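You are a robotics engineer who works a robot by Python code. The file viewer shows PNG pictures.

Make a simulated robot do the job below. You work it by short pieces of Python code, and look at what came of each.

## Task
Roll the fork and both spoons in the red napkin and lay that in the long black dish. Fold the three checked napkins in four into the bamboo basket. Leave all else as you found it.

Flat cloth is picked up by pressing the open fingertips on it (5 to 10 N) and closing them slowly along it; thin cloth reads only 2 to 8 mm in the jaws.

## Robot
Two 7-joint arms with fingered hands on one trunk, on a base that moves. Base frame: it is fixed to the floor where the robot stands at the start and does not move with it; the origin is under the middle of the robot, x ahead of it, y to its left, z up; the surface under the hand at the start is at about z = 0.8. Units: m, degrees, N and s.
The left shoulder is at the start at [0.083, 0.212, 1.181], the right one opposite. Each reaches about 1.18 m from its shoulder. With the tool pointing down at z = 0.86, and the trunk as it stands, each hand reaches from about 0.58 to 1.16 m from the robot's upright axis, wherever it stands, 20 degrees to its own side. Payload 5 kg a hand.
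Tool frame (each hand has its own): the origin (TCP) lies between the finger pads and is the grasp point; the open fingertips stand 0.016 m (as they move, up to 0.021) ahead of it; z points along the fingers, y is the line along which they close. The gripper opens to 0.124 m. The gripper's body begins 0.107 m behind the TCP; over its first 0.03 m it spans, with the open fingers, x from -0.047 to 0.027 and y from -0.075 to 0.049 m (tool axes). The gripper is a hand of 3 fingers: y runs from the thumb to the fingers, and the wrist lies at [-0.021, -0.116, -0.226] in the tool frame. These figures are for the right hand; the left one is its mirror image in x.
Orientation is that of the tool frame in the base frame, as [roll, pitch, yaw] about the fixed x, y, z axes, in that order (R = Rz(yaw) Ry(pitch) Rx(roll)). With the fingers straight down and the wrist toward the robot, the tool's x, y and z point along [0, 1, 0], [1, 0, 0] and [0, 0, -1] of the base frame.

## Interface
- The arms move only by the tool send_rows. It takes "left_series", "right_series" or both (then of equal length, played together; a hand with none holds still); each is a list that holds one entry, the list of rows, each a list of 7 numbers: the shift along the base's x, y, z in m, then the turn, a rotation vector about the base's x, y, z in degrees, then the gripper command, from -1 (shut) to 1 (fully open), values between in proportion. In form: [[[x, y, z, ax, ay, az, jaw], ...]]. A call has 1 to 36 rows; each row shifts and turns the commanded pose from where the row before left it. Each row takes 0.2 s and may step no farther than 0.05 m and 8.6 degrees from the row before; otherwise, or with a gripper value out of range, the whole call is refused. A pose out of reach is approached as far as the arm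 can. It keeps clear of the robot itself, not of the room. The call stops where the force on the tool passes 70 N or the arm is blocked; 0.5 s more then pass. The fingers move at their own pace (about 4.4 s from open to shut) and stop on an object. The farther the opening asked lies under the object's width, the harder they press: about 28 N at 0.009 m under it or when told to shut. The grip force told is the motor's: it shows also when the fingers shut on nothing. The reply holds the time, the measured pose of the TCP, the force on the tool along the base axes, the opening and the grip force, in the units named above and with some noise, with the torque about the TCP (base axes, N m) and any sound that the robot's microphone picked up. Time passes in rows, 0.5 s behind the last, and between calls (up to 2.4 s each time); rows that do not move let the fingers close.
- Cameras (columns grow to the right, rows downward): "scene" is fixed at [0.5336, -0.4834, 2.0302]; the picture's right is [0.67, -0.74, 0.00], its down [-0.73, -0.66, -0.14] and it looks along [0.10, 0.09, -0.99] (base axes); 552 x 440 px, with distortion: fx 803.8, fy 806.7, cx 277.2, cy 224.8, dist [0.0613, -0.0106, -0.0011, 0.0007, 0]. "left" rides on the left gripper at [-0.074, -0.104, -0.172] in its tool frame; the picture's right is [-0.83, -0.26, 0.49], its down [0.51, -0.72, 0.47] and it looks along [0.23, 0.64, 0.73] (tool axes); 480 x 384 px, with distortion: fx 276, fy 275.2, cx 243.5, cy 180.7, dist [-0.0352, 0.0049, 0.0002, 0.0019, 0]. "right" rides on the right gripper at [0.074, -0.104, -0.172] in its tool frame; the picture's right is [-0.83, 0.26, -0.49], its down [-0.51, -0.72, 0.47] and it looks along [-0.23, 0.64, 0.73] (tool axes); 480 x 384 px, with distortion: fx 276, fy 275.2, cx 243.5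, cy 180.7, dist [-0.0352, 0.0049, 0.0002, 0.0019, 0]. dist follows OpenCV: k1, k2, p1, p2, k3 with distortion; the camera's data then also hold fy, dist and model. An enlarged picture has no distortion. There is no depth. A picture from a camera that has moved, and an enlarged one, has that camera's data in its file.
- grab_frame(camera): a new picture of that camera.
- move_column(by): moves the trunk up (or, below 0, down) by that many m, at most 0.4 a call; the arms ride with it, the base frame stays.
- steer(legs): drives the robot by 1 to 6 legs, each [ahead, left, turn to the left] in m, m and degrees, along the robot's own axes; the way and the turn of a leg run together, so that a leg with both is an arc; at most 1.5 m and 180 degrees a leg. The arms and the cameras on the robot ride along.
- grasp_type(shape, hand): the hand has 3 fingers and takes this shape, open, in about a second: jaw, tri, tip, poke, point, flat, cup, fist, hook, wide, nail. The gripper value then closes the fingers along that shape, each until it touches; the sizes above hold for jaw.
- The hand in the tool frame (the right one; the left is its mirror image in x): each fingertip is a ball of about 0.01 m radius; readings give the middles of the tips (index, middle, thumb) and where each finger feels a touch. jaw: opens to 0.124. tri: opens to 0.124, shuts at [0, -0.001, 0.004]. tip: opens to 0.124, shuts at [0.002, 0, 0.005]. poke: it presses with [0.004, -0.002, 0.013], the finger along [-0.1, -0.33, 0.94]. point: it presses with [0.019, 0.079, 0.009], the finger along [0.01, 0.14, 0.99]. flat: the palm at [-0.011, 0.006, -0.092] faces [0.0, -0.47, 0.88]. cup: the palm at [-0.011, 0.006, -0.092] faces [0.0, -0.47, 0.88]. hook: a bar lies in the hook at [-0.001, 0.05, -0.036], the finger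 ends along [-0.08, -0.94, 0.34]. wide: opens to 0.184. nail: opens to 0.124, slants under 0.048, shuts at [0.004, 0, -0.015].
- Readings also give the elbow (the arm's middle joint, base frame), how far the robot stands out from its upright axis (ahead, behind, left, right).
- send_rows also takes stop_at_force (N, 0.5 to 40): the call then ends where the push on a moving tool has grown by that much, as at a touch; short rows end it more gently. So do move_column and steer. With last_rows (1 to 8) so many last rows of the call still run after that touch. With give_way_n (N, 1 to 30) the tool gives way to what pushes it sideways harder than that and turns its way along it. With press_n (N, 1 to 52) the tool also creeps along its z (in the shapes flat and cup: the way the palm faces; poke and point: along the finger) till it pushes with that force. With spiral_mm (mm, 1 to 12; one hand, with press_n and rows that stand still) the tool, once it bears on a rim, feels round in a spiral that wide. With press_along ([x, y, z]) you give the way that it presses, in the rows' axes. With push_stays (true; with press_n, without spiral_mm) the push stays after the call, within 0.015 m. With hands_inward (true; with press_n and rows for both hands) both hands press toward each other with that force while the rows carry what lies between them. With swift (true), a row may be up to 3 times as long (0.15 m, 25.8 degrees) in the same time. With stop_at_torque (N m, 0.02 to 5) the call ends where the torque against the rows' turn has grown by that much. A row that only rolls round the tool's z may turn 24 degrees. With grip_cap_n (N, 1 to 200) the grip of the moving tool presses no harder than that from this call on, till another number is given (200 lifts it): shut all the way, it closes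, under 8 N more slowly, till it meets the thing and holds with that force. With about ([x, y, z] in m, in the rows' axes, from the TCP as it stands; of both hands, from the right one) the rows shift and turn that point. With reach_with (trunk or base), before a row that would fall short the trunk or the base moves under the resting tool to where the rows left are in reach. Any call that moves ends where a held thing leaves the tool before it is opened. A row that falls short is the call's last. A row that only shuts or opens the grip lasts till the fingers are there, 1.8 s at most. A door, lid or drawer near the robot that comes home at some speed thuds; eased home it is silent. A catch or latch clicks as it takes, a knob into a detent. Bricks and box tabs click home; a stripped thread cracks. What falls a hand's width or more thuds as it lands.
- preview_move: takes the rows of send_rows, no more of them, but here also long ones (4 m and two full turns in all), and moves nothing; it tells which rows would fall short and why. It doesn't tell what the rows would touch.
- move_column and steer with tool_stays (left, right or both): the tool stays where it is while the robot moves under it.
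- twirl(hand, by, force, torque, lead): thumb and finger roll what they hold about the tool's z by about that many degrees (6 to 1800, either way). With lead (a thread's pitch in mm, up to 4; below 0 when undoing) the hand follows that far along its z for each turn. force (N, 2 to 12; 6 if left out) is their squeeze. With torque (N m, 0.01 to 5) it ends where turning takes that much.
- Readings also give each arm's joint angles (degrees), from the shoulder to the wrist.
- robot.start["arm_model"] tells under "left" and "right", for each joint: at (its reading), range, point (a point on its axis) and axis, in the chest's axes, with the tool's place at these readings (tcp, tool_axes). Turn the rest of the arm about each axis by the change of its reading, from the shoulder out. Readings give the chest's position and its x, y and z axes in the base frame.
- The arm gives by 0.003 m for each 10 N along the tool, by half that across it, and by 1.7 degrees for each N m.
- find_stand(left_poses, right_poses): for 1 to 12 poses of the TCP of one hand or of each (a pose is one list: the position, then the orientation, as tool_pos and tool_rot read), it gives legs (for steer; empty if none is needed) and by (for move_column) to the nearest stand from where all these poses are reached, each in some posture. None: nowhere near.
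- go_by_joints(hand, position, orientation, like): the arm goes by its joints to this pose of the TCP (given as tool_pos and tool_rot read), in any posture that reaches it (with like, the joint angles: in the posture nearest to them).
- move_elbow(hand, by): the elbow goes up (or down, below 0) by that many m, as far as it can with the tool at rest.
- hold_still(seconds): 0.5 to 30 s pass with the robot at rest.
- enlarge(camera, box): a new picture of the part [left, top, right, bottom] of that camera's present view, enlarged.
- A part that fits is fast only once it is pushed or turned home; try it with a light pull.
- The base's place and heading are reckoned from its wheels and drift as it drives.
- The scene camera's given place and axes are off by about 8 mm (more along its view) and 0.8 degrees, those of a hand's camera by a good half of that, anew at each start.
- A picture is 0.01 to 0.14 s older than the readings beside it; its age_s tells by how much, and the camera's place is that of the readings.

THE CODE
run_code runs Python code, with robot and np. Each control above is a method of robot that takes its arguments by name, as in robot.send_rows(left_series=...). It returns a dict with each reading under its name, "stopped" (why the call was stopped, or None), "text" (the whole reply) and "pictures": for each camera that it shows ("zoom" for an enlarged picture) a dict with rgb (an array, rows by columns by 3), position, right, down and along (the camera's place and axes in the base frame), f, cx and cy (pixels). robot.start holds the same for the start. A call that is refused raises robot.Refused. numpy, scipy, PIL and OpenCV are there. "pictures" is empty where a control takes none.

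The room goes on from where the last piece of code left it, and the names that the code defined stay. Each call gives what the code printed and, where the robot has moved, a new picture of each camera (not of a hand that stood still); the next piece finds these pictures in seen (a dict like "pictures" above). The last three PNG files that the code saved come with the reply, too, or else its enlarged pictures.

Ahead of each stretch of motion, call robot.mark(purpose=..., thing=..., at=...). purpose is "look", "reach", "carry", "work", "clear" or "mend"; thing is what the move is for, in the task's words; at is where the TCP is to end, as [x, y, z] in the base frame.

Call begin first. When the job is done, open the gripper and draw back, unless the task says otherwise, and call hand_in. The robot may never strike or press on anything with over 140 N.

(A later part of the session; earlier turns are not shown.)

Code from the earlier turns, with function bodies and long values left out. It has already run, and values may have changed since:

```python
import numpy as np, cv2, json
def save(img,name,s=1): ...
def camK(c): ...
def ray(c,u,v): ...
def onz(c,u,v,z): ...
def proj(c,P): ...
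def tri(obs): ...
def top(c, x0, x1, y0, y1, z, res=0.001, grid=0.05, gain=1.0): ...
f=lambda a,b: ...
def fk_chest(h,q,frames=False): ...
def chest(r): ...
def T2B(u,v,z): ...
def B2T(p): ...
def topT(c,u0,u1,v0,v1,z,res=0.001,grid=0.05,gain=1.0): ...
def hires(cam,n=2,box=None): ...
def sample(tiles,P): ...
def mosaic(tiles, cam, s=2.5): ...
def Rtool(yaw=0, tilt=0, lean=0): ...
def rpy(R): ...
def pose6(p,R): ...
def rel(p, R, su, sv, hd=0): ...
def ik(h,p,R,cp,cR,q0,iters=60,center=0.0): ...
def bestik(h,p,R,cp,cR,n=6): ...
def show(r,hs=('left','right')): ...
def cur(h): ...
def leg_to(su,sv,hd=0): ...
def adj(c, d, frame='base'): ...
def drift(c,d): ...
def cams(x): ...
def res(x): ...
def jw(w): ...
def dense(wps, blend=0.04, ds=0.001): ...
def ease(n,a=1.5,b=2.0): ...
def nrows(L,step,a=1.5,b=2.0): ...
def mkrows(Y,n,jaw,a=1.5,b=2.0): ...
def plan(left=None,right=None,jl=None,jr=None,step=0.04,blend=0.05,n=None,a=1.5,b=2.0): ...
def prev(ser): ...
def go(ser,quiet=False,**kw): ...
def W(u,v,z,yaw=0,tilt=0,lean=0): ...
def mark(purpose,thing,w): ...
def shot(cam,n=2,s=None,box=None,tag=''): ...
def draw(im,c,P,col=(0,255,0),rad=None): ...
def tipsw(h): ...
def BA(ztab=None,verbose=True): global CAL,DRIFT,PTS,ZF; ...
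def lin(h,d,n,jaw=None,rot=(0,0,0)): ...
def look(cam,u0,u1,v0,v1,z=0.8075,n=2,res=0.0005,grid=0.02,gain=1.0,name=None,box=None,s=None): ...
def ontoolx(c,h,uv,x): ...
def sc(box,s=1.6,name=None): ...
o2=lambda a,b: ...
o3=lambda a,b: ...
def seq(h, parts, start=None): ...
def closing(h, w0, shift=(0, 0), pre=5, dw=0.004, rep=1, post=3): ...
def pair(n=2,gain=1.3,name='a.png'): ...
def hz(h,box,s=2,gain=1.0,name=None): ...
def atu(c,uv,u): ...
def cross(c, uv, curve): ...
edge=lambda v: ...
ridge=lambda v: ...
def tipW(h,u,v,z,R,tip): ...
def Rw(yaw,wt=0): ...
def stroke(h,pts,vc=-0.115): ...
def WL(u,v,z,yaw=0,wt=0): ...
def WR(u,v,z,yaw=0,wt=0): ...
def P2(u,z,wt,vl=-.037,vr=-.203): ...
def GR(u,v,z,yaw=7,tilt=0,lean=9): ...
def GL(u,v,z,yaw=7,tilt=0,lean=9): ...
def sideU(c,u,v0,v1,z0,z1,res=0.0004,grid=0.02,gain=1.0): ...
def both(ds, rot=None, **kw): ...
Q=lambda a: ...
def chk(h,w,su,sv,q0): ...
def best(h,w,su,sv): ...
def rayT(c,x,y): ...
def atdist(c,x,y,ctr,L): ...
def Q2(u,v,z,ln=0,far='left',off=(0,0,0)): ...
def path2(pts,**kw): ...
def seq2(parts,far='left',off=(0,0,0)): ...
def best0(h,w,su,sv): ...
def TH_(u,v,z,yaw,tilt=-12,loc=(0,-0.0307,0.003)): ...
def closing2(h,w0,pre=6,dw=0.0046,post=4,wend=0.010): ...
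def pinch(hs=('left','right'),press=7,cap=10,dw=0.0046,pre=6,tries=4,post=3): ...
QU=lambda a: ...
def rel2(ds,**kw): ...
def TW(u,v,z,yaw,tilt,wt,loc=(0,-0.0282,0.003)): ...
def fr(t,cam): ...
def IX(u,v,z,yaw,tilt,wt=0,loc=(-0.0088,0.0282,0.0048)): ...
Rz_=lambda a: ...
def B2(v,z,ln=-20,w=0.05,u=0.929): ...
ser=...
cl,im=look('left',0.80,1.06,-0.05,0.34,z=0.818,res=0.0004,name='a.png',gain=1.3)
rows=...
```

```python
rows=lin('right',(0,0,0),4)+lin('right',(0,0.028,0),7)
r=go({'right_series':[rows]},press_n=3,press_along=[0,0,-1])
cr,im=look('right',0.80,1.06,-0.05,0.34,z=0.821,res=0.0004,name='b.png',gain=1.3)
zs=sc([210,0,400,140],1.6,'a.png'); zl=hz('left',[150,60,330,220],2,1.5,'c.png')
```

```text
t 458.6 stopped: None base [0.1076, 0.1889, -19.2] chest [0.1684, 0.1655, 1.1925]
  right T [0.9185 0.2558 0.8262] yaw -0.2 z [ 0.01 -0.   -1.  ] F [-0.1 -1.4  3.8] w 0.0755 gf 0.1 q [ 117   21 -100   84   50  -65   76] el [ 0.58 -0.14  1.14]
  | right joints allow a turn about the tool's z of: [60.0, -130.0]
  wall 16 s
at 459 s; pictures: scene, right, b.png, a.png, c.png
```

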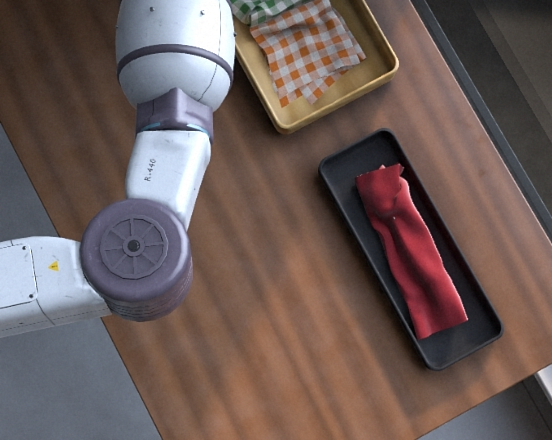

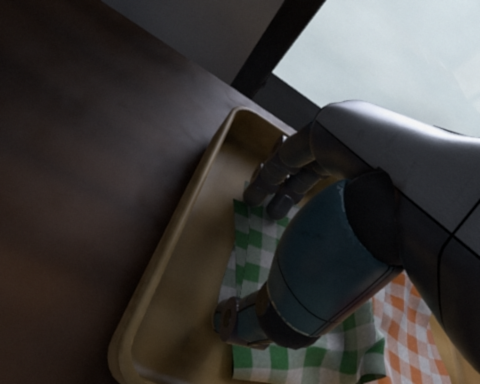

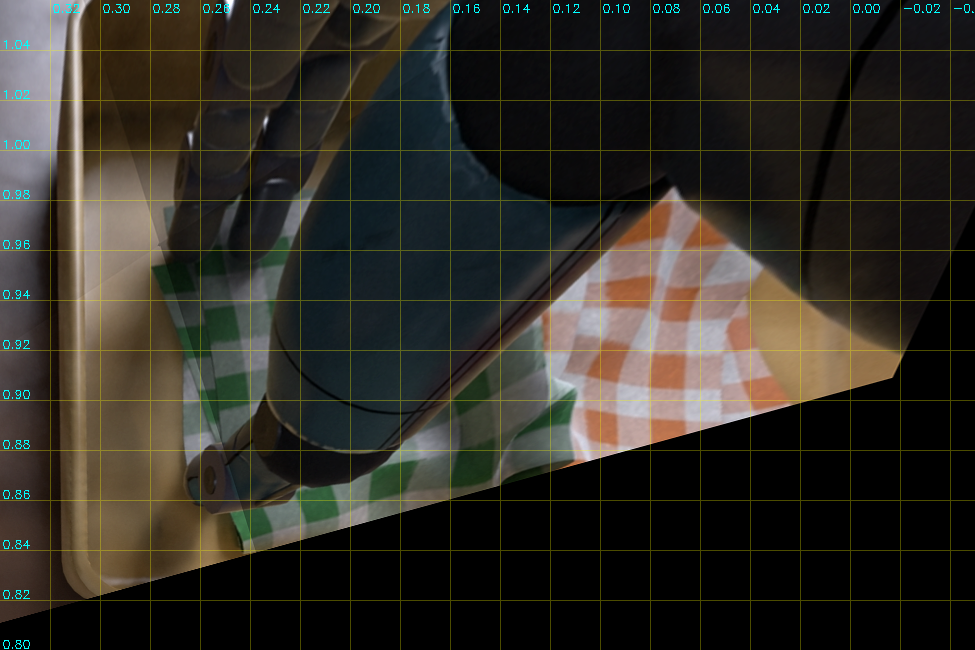

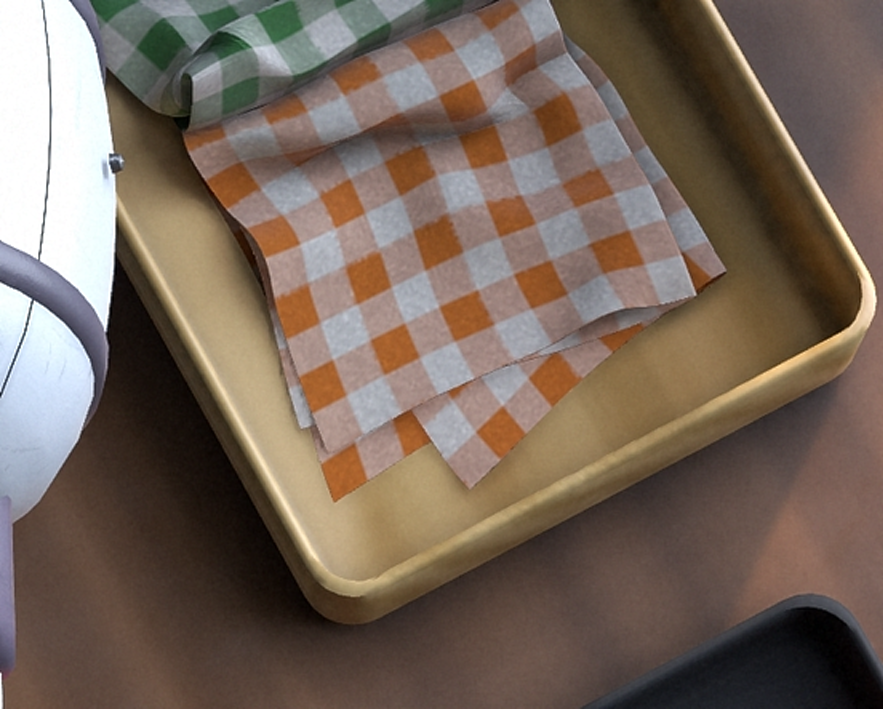

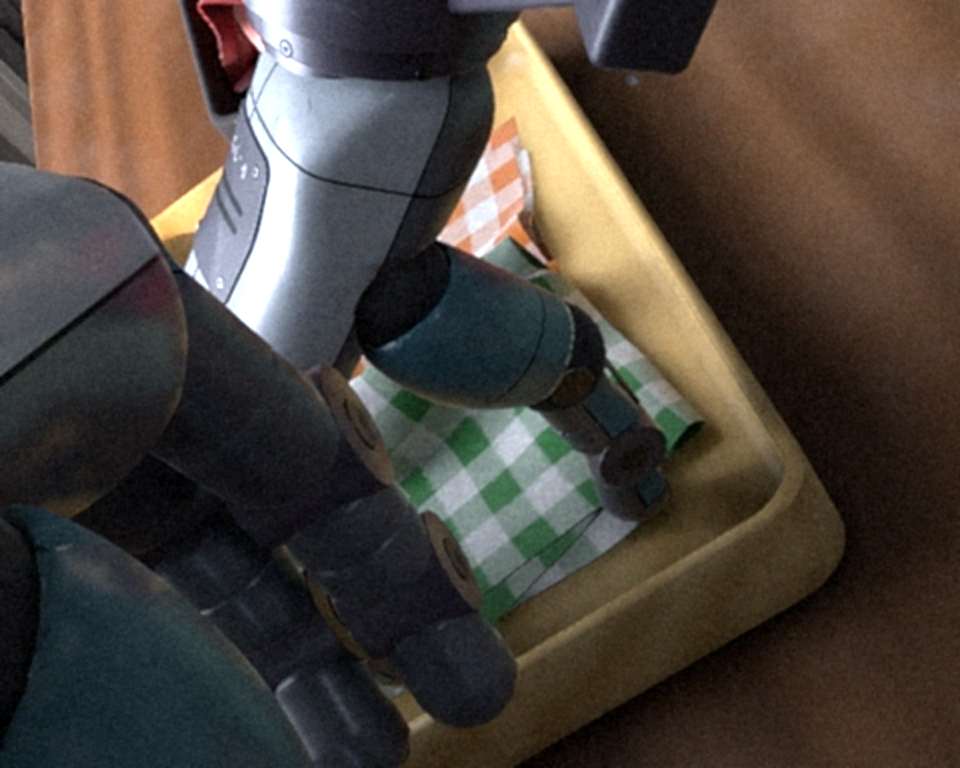

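```python
rows=lin('right',(0,0,0),1)+lin('right',(0,0.016,0),4)
r=go({'right_series':[rows]},press_n=4,press_along=[0,0,-1])
p=B2T(cur('right')[0])
r=go(plan(None,[W(0.919,p[1],0.86),W(0.919,p[1]-0.01,0.905),W(0.92,0.21,0.92)],step=0.03,blend=0.03))
cr,im=look('right',0.80,1.06,-0.05,0.34,z=0.821,res=0.0004,name='b.png',gain=1.3)
zs=sc([210,0,400,140],1.6,'a.png'); zl=hz('left',[150,60,330,220],2,1.5,'c.png')
```

```text
t 460.1 stopped: None base [0.1076, 0.1889, -19.2] chest [0.1687, 0.1657, 1.1925]
  right T [0.9189 0.2717 0.826 ] yaw -0.2 z [ 0.01 -0.   -1.  ] F [-0.2 -1.1  3.1] w 0.0755 gf 0.2 q [116  19 -99  83  50 -66  76] el [ 0.58 -0.12  1.14]
  | right joints allow a turn about the tool's z of: [50.0, -130.0]
  wall 10 s
t 461.9 stopped: None base [0.1077, 0.1889, -19.2] chest [0.1685, 0.1655, 1.1944]
  right T [0.92   0.2099 0.9185] yaw 0.4 z [-0.01 -0.   -1.  ] F [ 0.3  0.  -0.7] w 0.0755 gf 0.1 q [122  27 -96  88  57 -69  70] el [ 0.57 -0.18  1.19]
  | right joints allow a turn about the tool's z of: [130.0, -140.0]
  wall 4 s
at 462 s; pictures: scene, right, b.png, a.png, c.png
```

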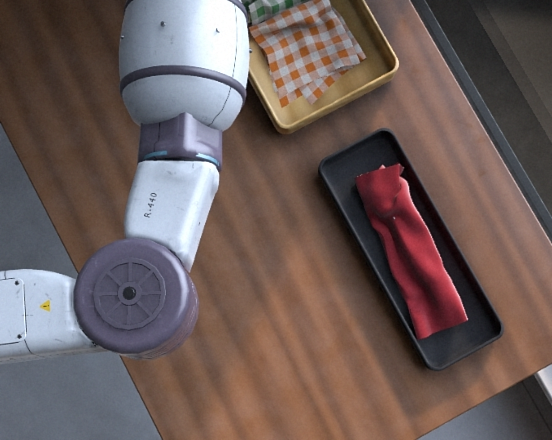

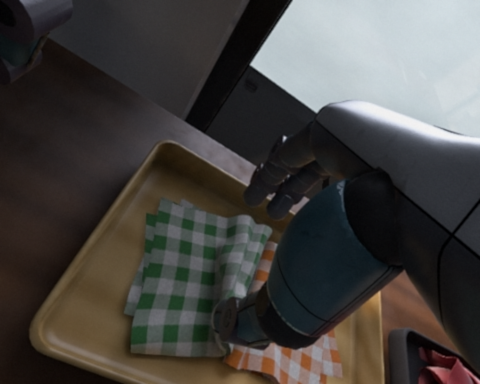

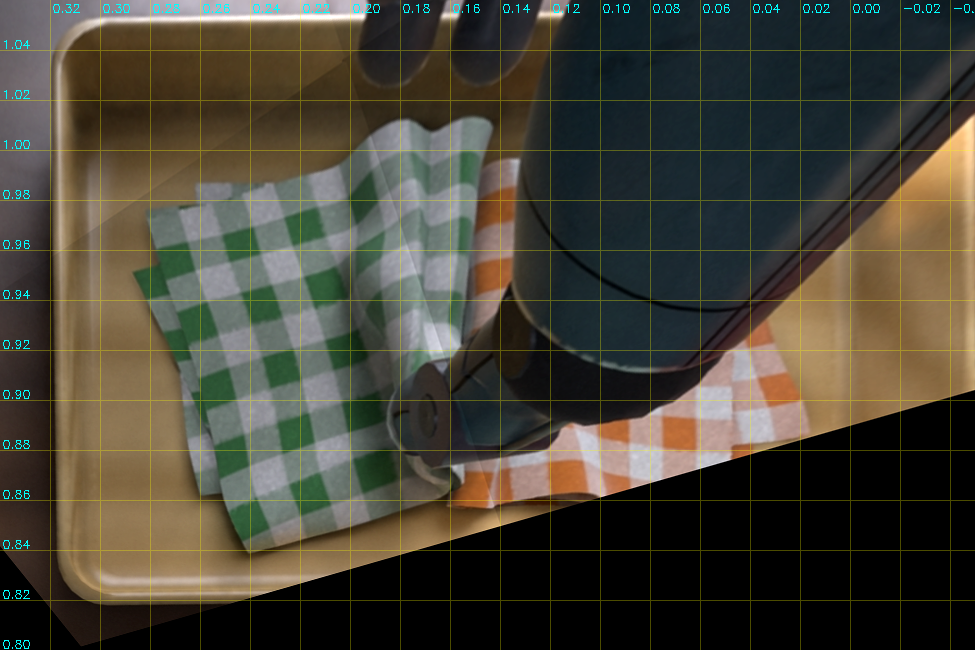

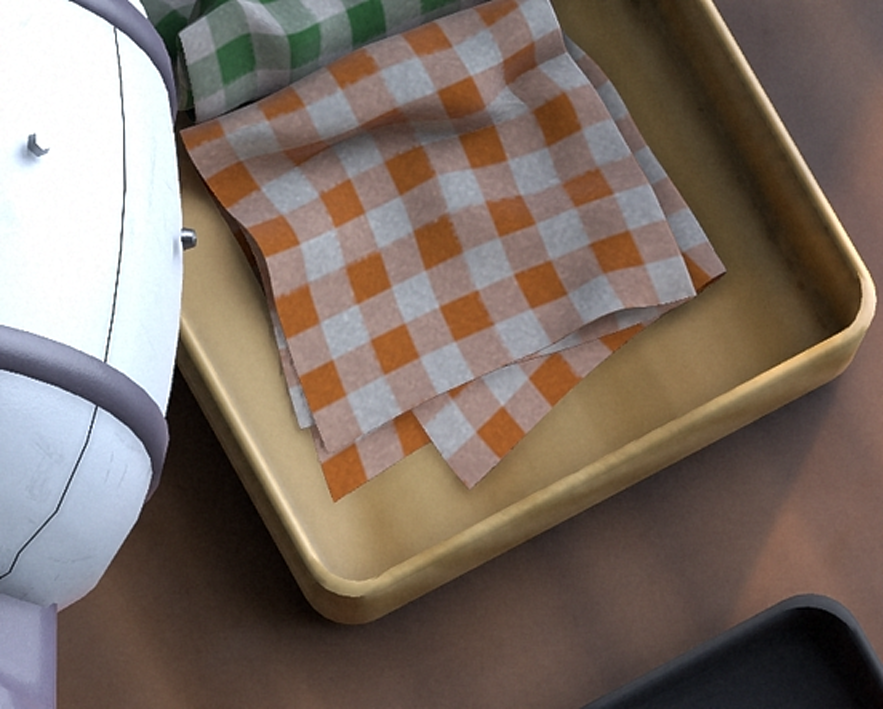

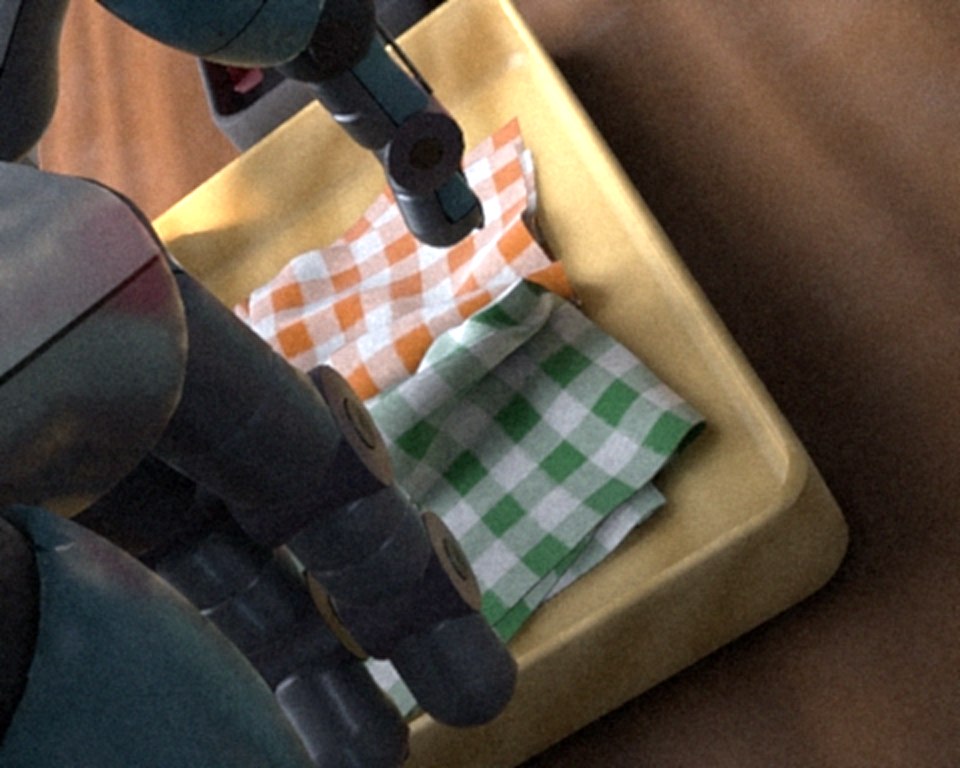

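```python
zr=hz('right',[170,190,320,375],2,1.7,'a.png'); zs=sc([230,0,340,60],2,'b.png'); zl=hz('left',[205,95,305,175],2,1.6,'c.png')
```

```text
at 462 s; pictures: a.png, b.png, c.png
```

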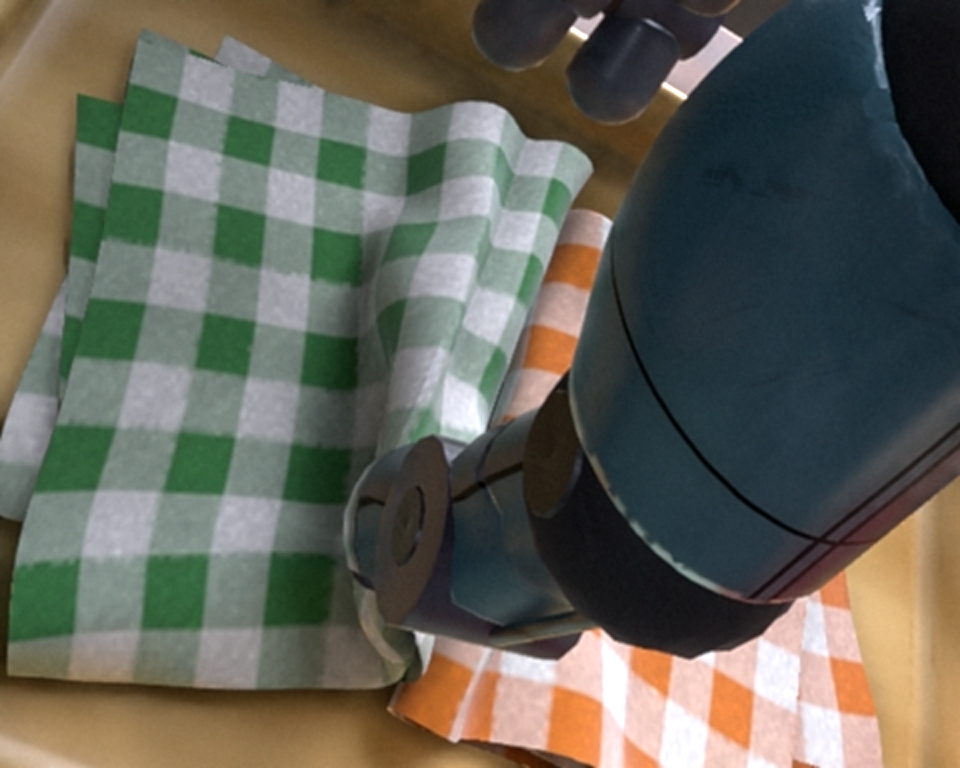

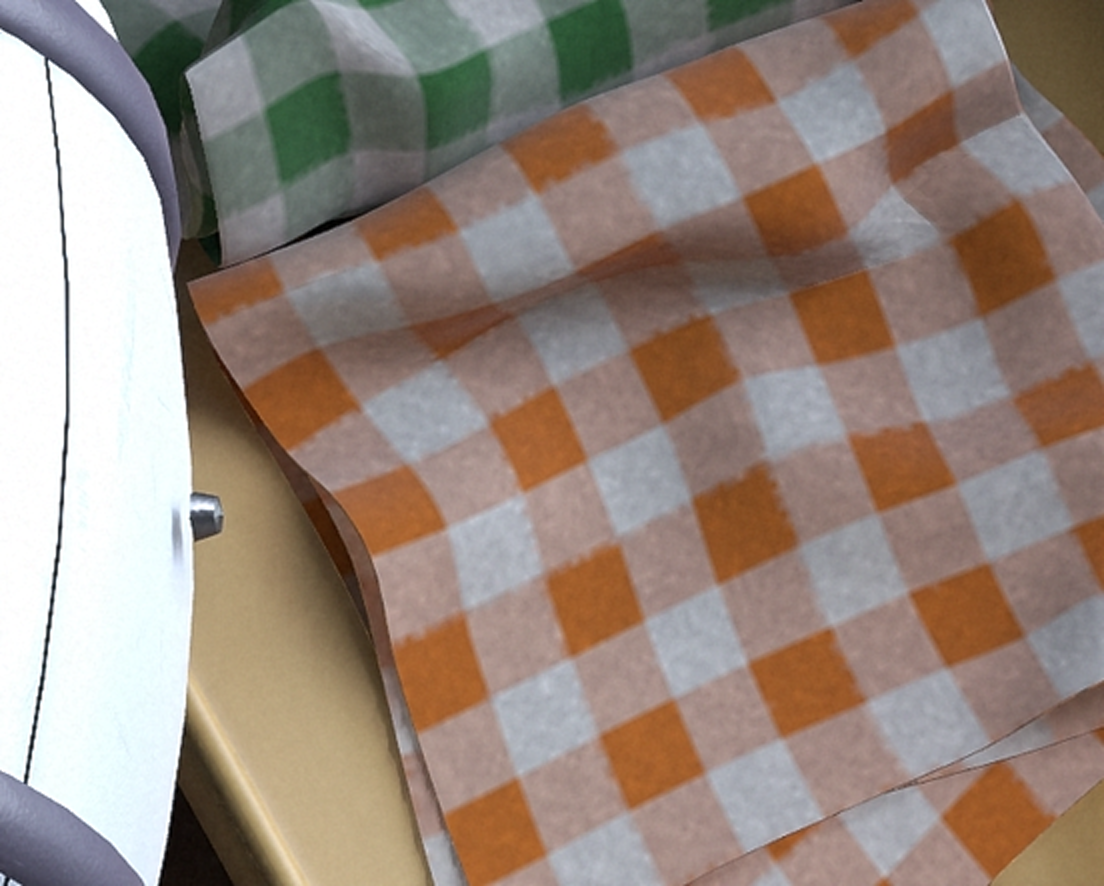

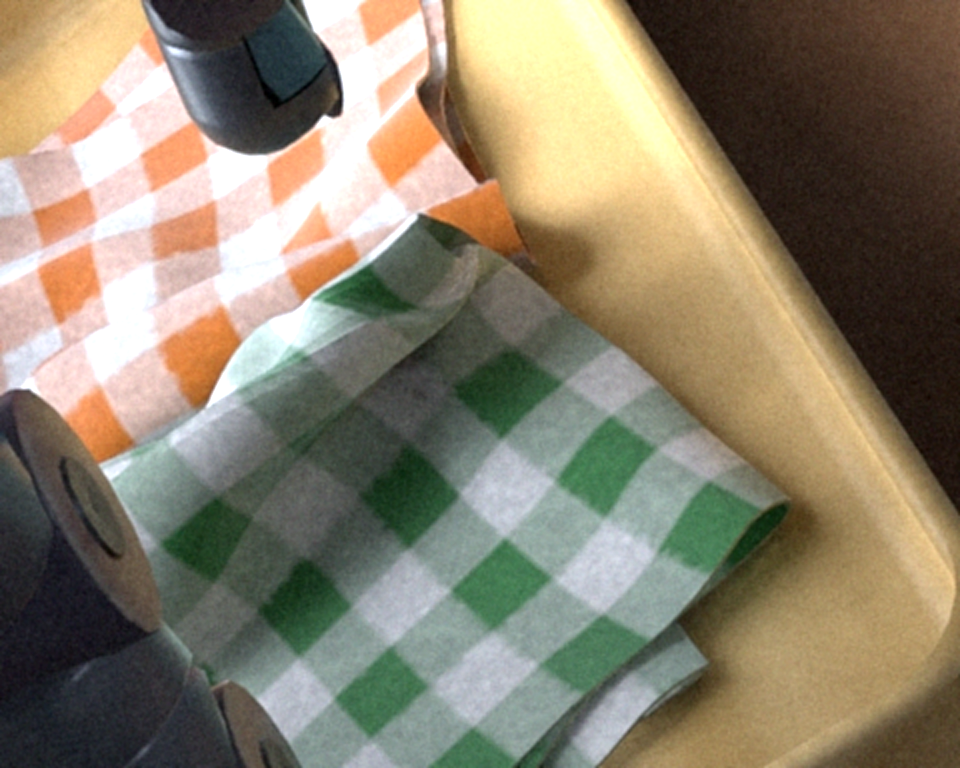

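```python
zl2=dict(zl); zl2['position']=zl['position']+T2B(0.001,0.007,0.003)
zs2=dict(zs); zs2['position']=zs['position']+T2B(0,0.008,0)
def T3(nm,*obs):
    X,e=tri(list(obs)); print(nm,B2T(X).round(4),np.round(e,4)); return B2T(X)
T3('near tube corner',(zl2,790,500),(zr,8,672))
T3('bottom near corner',(zl2,708,662),(zr,-5,515))
T3('sq',(zl2,505,393),(zr,300,590)); T3('sq',(zl2,408,495),(zr,316,475)); T3('sq',(zl2,303,605),(zr,330,360))
T3('crest sq',(zl2,207,538),(zr,390,325))
T3('wall corner',(zl2,418,213),(zs2,187,72))
T3('orange near fold corner',(zr,390,708),(zs2,190,285))
T3('orange sq',(zr,550,348),(zs2,722,82)); T3('orange sq',(zr,573,266),(zs2,875,25))
T3('bulge',(zl2,245,345),(zr,465,410))
T3('bulge',(zl2,245,345),(zs2,365,45))
for nm,a in [('crest1 far',(480,102)),('valley far',(525,140)),('crest2 far',(585,160)),('crest1 mid',(440,280)),('crest2 mid',(490,315)),('curl',(350,520))]:
    print(nm,[B2T(onz(zr,*a,z)).round(3)[:2] for z in (0.83,0.84,0.85)])
```

```text
near tube corner [0.8395 0.2411 0.8228] [0.0003 0.0003]
bottom near corner [0.863  0.2566 0.8176] [0.0003 0.0003]
sq [0.8711 0.193  0.8305] [0.0008 0.0008]
sq [0.8945 0.1967 0.8262] [0.0008 0.0008]
sq [0.9204 0.2021 0.8227] [0.0005 0.0005]
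crest sq [0.926 0.198 0.844] [0.0002 0.0002]
wall corner [0.8701 0.1736 0.8577] [0.0022 0.0022]
orange near fold corner [0.8612 0.1585 0.8166] [0.0024 0.0024]
orange sq [0.9495 0.1452 0.825 ] [0.0008 0.0008]
orange sq [0.9758 0.143  0.8228] [0.0004 0.0004]
bulge [0.9054 0.1832 0.8634] [0.003 0.003]
bulge [0.9029 0.1682 0.8497] [0.0033 0.0033]
crest1 far [array([1.004, 0.189]), array([0.997, 0.193]), array([0.99 , 0.196])]
valley far [array([1.   , 0.172]), array([0.993, 0.176]), array([0.986, 0.181])]
crest2 far [array([1.005, 0.151]), array([0.998, 0.156]), array([0.991, 0.162])]
crest1 mid [array([0.949, 0.184]), array([0.944, 0.188]), array([0.939, 0.192])]
crest2 mid [array([0.947, 0.167]), array([0.942, 0.172]), array([0.937, 0.177])]
curl [array([0.887, 0.187]), array([0.885, 0.191]), array([0.882, 0.195])]
at 462 s; pictures: none, as the robot has not moved
```

```python
mark('mend','green checked napkin',T2B(0.925,0.162,0.838))
rows=seq('right',[([W(0.925,0.218,0.875),W(0.925,0.216,0.851)],jw(0.058),6,dict(blend=0.01,a=1,b=1)),([W(0.925,0.192,0.8455),W(0.925,0.174,0.840),W(0.925,0.162,0.838)],jw(0.058),9,dict(blend=0.01))])
r=go({'right_series':[rows]})
zr=hz('right',[140,150,420,384],2,1.5,'a.png'); zs=sc([210,0,400,140],1.6,'b.png'); zl=hz('left',[185,75,315,185],2,1.5,'c.png')
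```

```text
t 465.4 stopped: None base [0.1076, 0.1889, -19.2] chest [0.1692, 0.1652, 1.1906]
  right T [0.9249 0.162  0.8387] yaw -0.1 z [ 0.01  0.   -1.  ] F [-0.2  0.2 -0.2] w 0.057 gf 0.0 q [118  30 -99  88  51 -63  71] el [ 0.55 -0.21  1.15]
  | right joints allow a turn about the tool's z of: [140.0, -140.0]
  wall 23 s
at 466 s; pictures: scene, right, a.png, b.png, c.png
```

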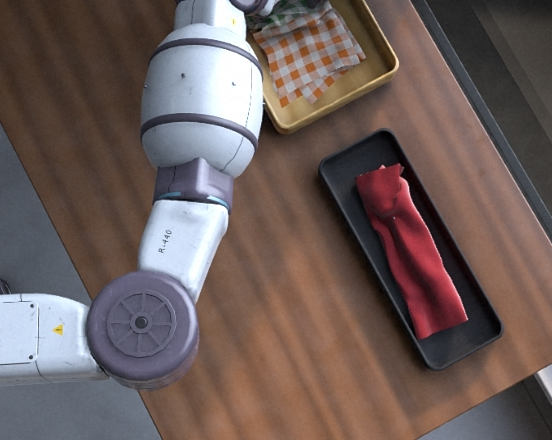

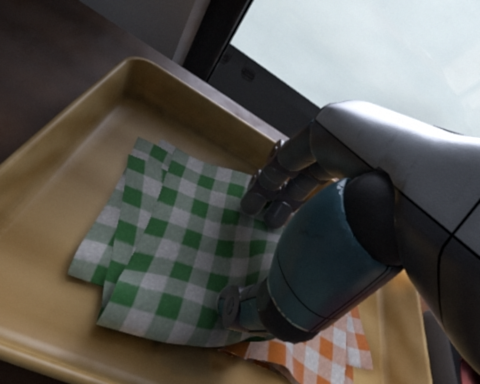

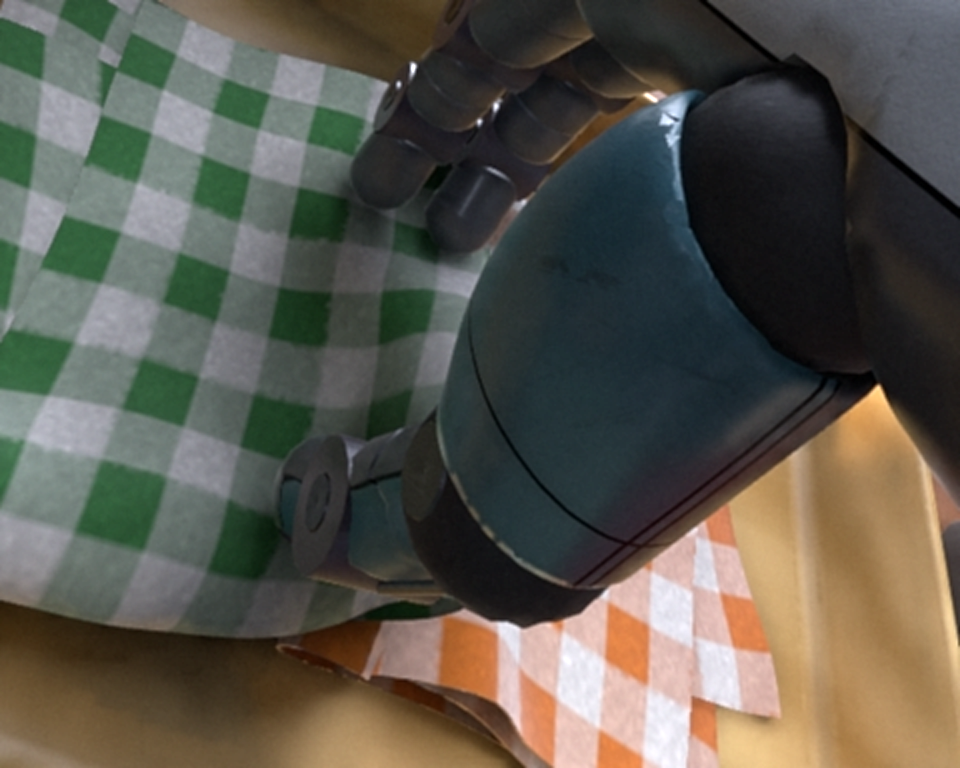

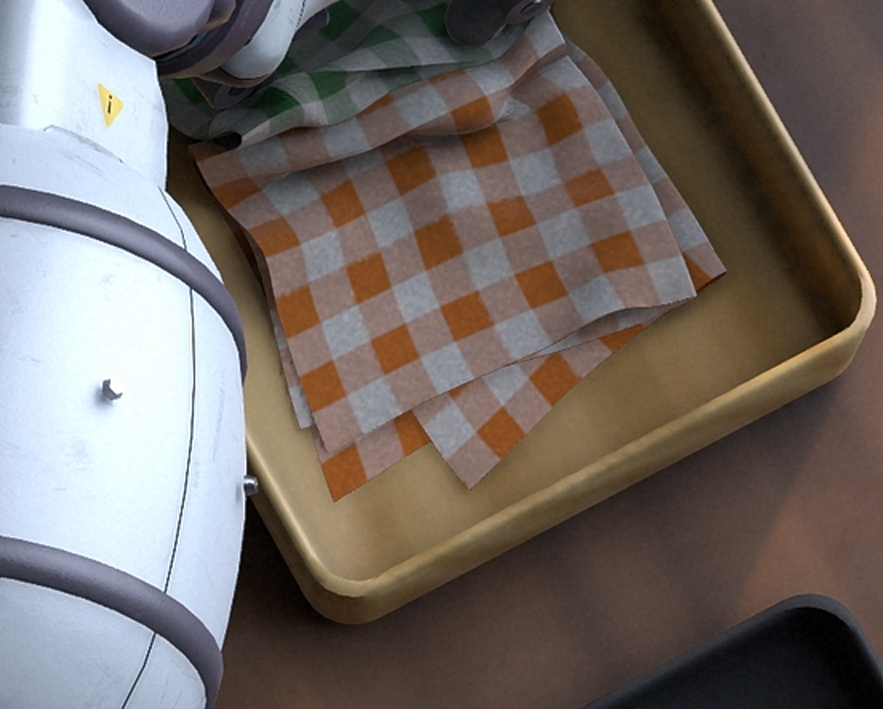

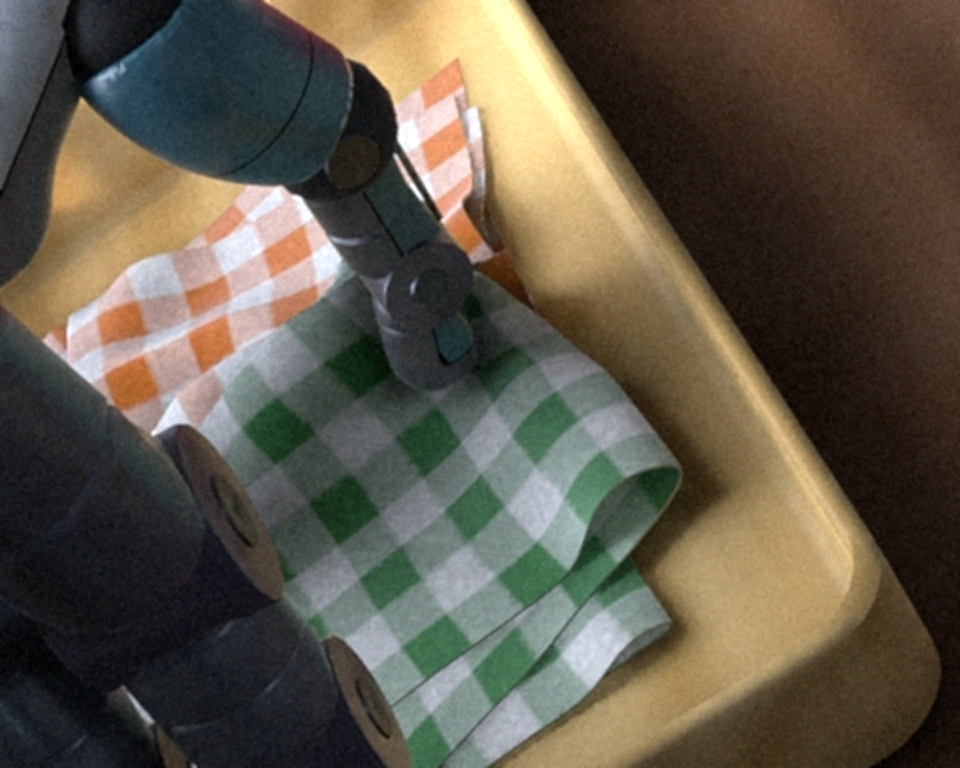

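```python
cr,im=look('right',0.82,1.02,0.10,0.33,z=0.818,res=0.00025,name='a.png',gain=1.5,n=3)
```

```text
at 466 s; pictures: a.png
```

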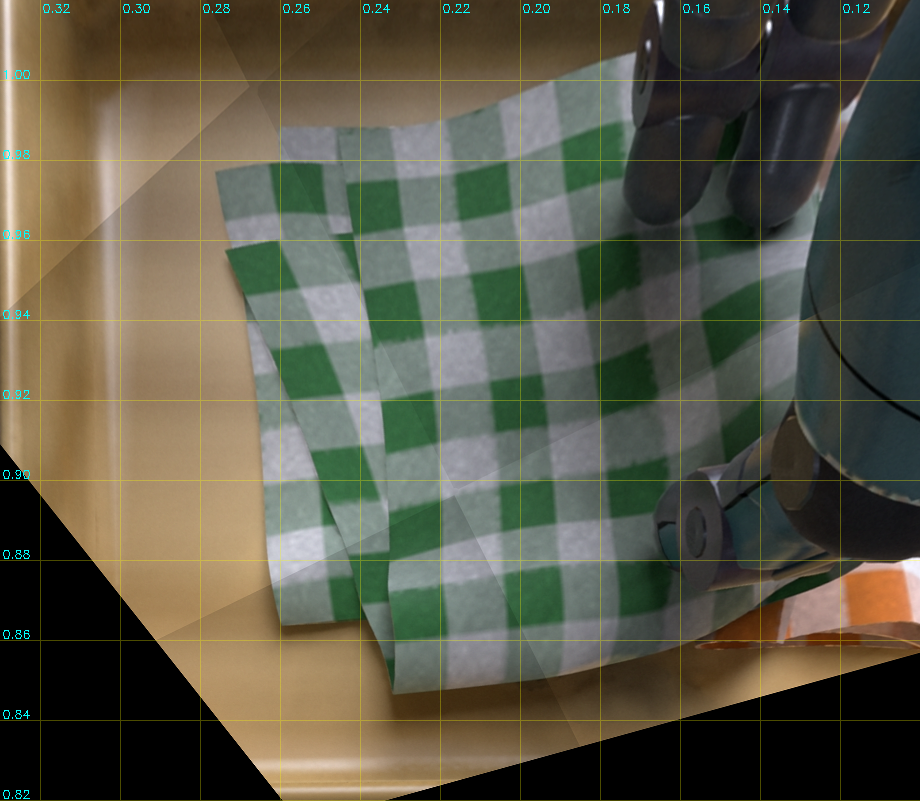

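```python
zs=sc([245,0,337,50],2,None); save(np.clip(zs['rgb']*1.5,0,255),'a.png')
zr=hz('right',[200,300,320,384],2,1.6,'b.png')
```

```text
at 466 s; pictures: a.png, b.png
```

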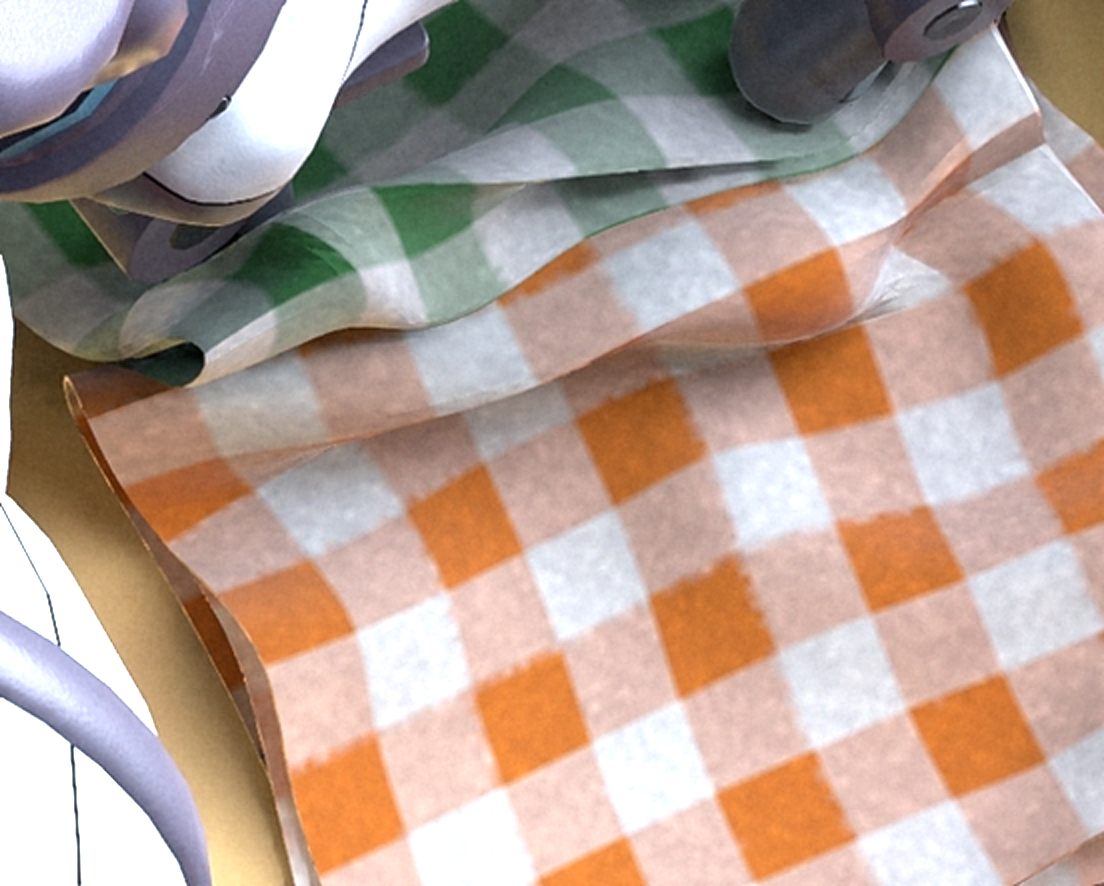

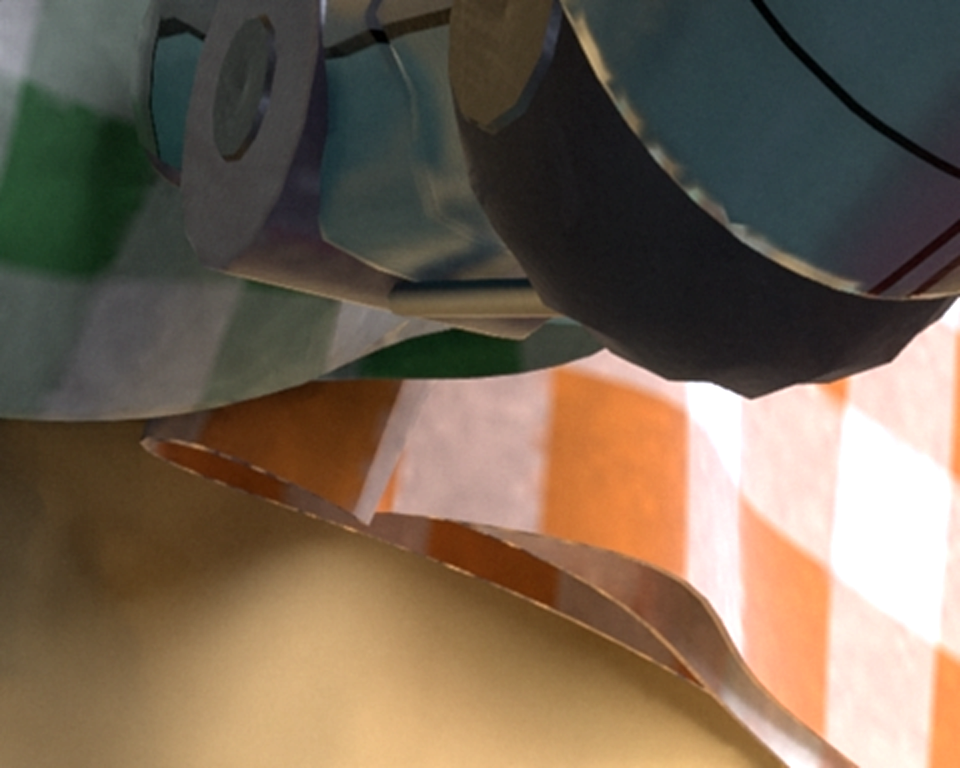

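```python
rows=lin('right',(0,-0.005,-0.003),2)+lin('right',(0,0,0),6)
r=go({'right_series':[rows]},press_n=7,press_along=[0,0,-1])
p=B2T(cur('right')[0])
r=go(plan(None,[W(0.925,p[1],0.87),W(0.915,0.13,0.925)],step=0.03,blend=0.03))
zr=hz('right',[60,150,360,384],2,1.5,'a.png'); zs=sc([210,0,400,140],1.6,'b.png'); zl=hz('left',[185,75,315,185],2,1.5,'c.png')
```

```text
t 467.4 stopped: None base [0.1076, 0.1889, -19.2] chest [0.1686, 0.1658, 1.1908]
  right T [0.9246 0.1578 0.8275] yaw -0.1 z [ 0.01 -0.   -1.  ] F [-0.1  0.6  5.9] w 0.0582 gf 0.0 q [116  31 -99  88  50 -62  71] el [ 0.55 -0.21  1.14]
  | right joints allow a turn about the tool's z of: [140.0, -140.0]
  wall 12 s
t 469.3 stopped: None base [0.1076, 0.1889, -19.2] chest [0.1693, 0.1653, 1.1897]
  right T [0.9152 0.1297 0.9218] yaw 0.0 z [-0.01  0.   -1.  ] F [-0.1  0.1 -0.2] w 0.0582 gf 0.1 q [122  35 -95  93  58 -67  66] el [ 0.53 -0.24  1.18]
  | right joints allow a turn about the tool's z of: [140.0, -160.0]
  wall 9 s
at 469 s; pictures: scene, right, a.png, b.png, c.png
```

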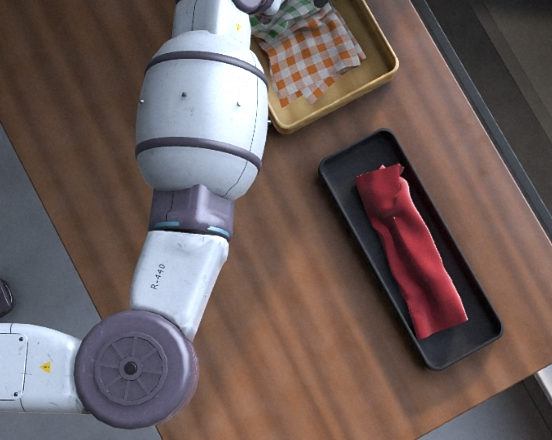

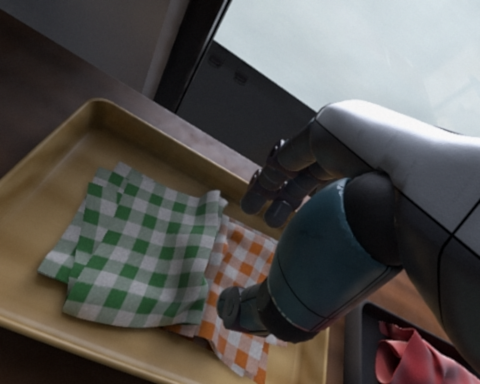

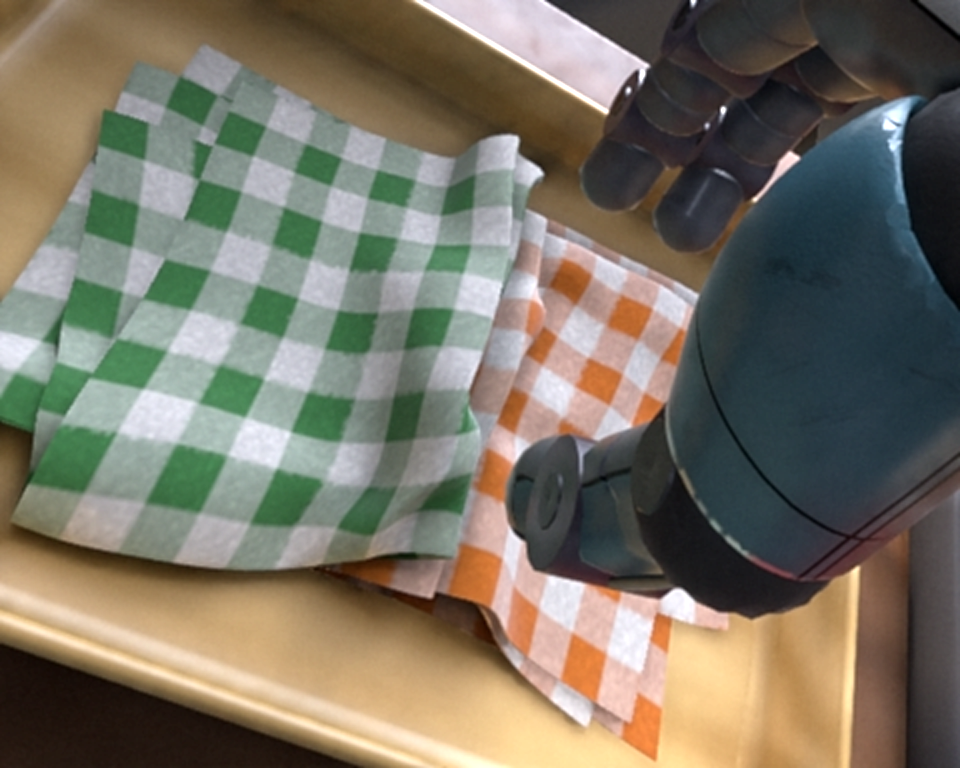

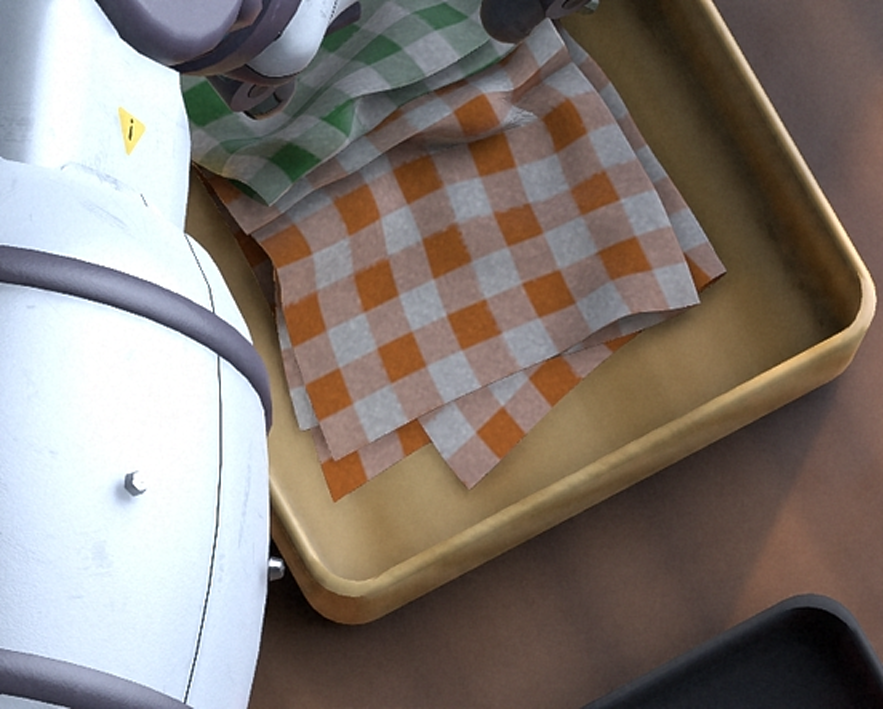

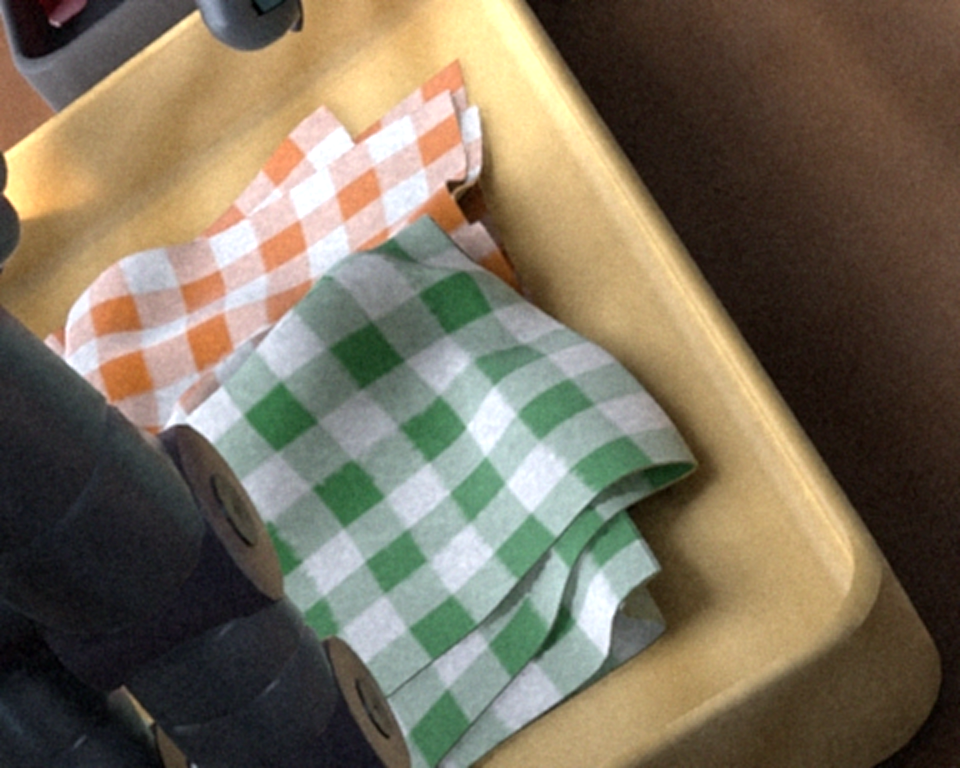

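```python
zl2=dict(zl); zl2['position']=zl['position']+T2B(0.001,0.007,0.003)
zs2=dict(zs); zs2['position']=zs['position']+T2B(0,0.008,0)
T3('near tube corner',(zl2,697,465),(zr,12,522))
T3('fold corner',(zl2,425,215),(zr,455,556)); T3('fold corner',(zs2,272,205),(zr,455,556));T3('fold corner',(zs2,272,205),(zl2,425,215))
T3('sq7',(zl2,452,303),(zr,372,508)); T3('sq7b',(zl2,365,353),(zr,415,415)); T3('sq7c',(zl2,277,420),(zr,432,328))
T3('sq5',(zl2,505,365),(zr,290,502)); T3('sq3',(zl2,550,405),(zr,187,477));T3('sq1',(zl2,612,460),(zr,72,458))
T3('sq5b',(zl2,430,425),(zr,322,415));T3('sq5c',(zl2,347,492),(zr,350,330))
T3('or TL',(zs2,332,502),(zr,655,760)); T3('or BL',(zs2,470,490),(zl2,325,106)); T3('or BR',(zs2,300,428),(zr,585,725))
cr,im=look('right',0.80,1.06,-0.02,0.33,z=0.825,res=0.0004,name='a.png',gain=1.3)
```

```text
near tube corner [0.8431 0.2239 0.8222] [0.0005 0.0005]
fold corner [0.8704 0.1213 0.8454] [0.0007 0.0007]
fold corner [0.8741 0.1167 0.8316] [0.0016 0.0016]
fold corner [0.873  0.1139 0.8405] [0.0011 0.0011]
sq7 [0.875  0.1457 0.8366] [0.0008 0.0008]
sq7b [0.9008 0.1449 0.8383] [0.0001 0.0001]
sq7c [0.9269 0.1507 0.8403] [0.0008 0.0008]
sq5 [0.8706 0.1654 0.8272] [0.0013 0.0013]
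sq3 [0.8648 0.1932 0.8334] [0.0007 0.0007]
sq1 [0.8583 0.2197 0.8336] [0.0003 0.0003]
sq5b [0.8944 0.1677 0.8263] [0.0009 0.0009]
sq5c [0.9206 0.1713 0.8258] [0.0008 0.0008]
or TL [0.848  0.0243 0.8079] [0.0005 0.0005]
or BL [0.8894 0.0043 0.8162] [0.0002 0.0002]
or BR [0.8501 0.0515 0.8089] [0.001 0.001]
at 469 s; pictures: a.png
```

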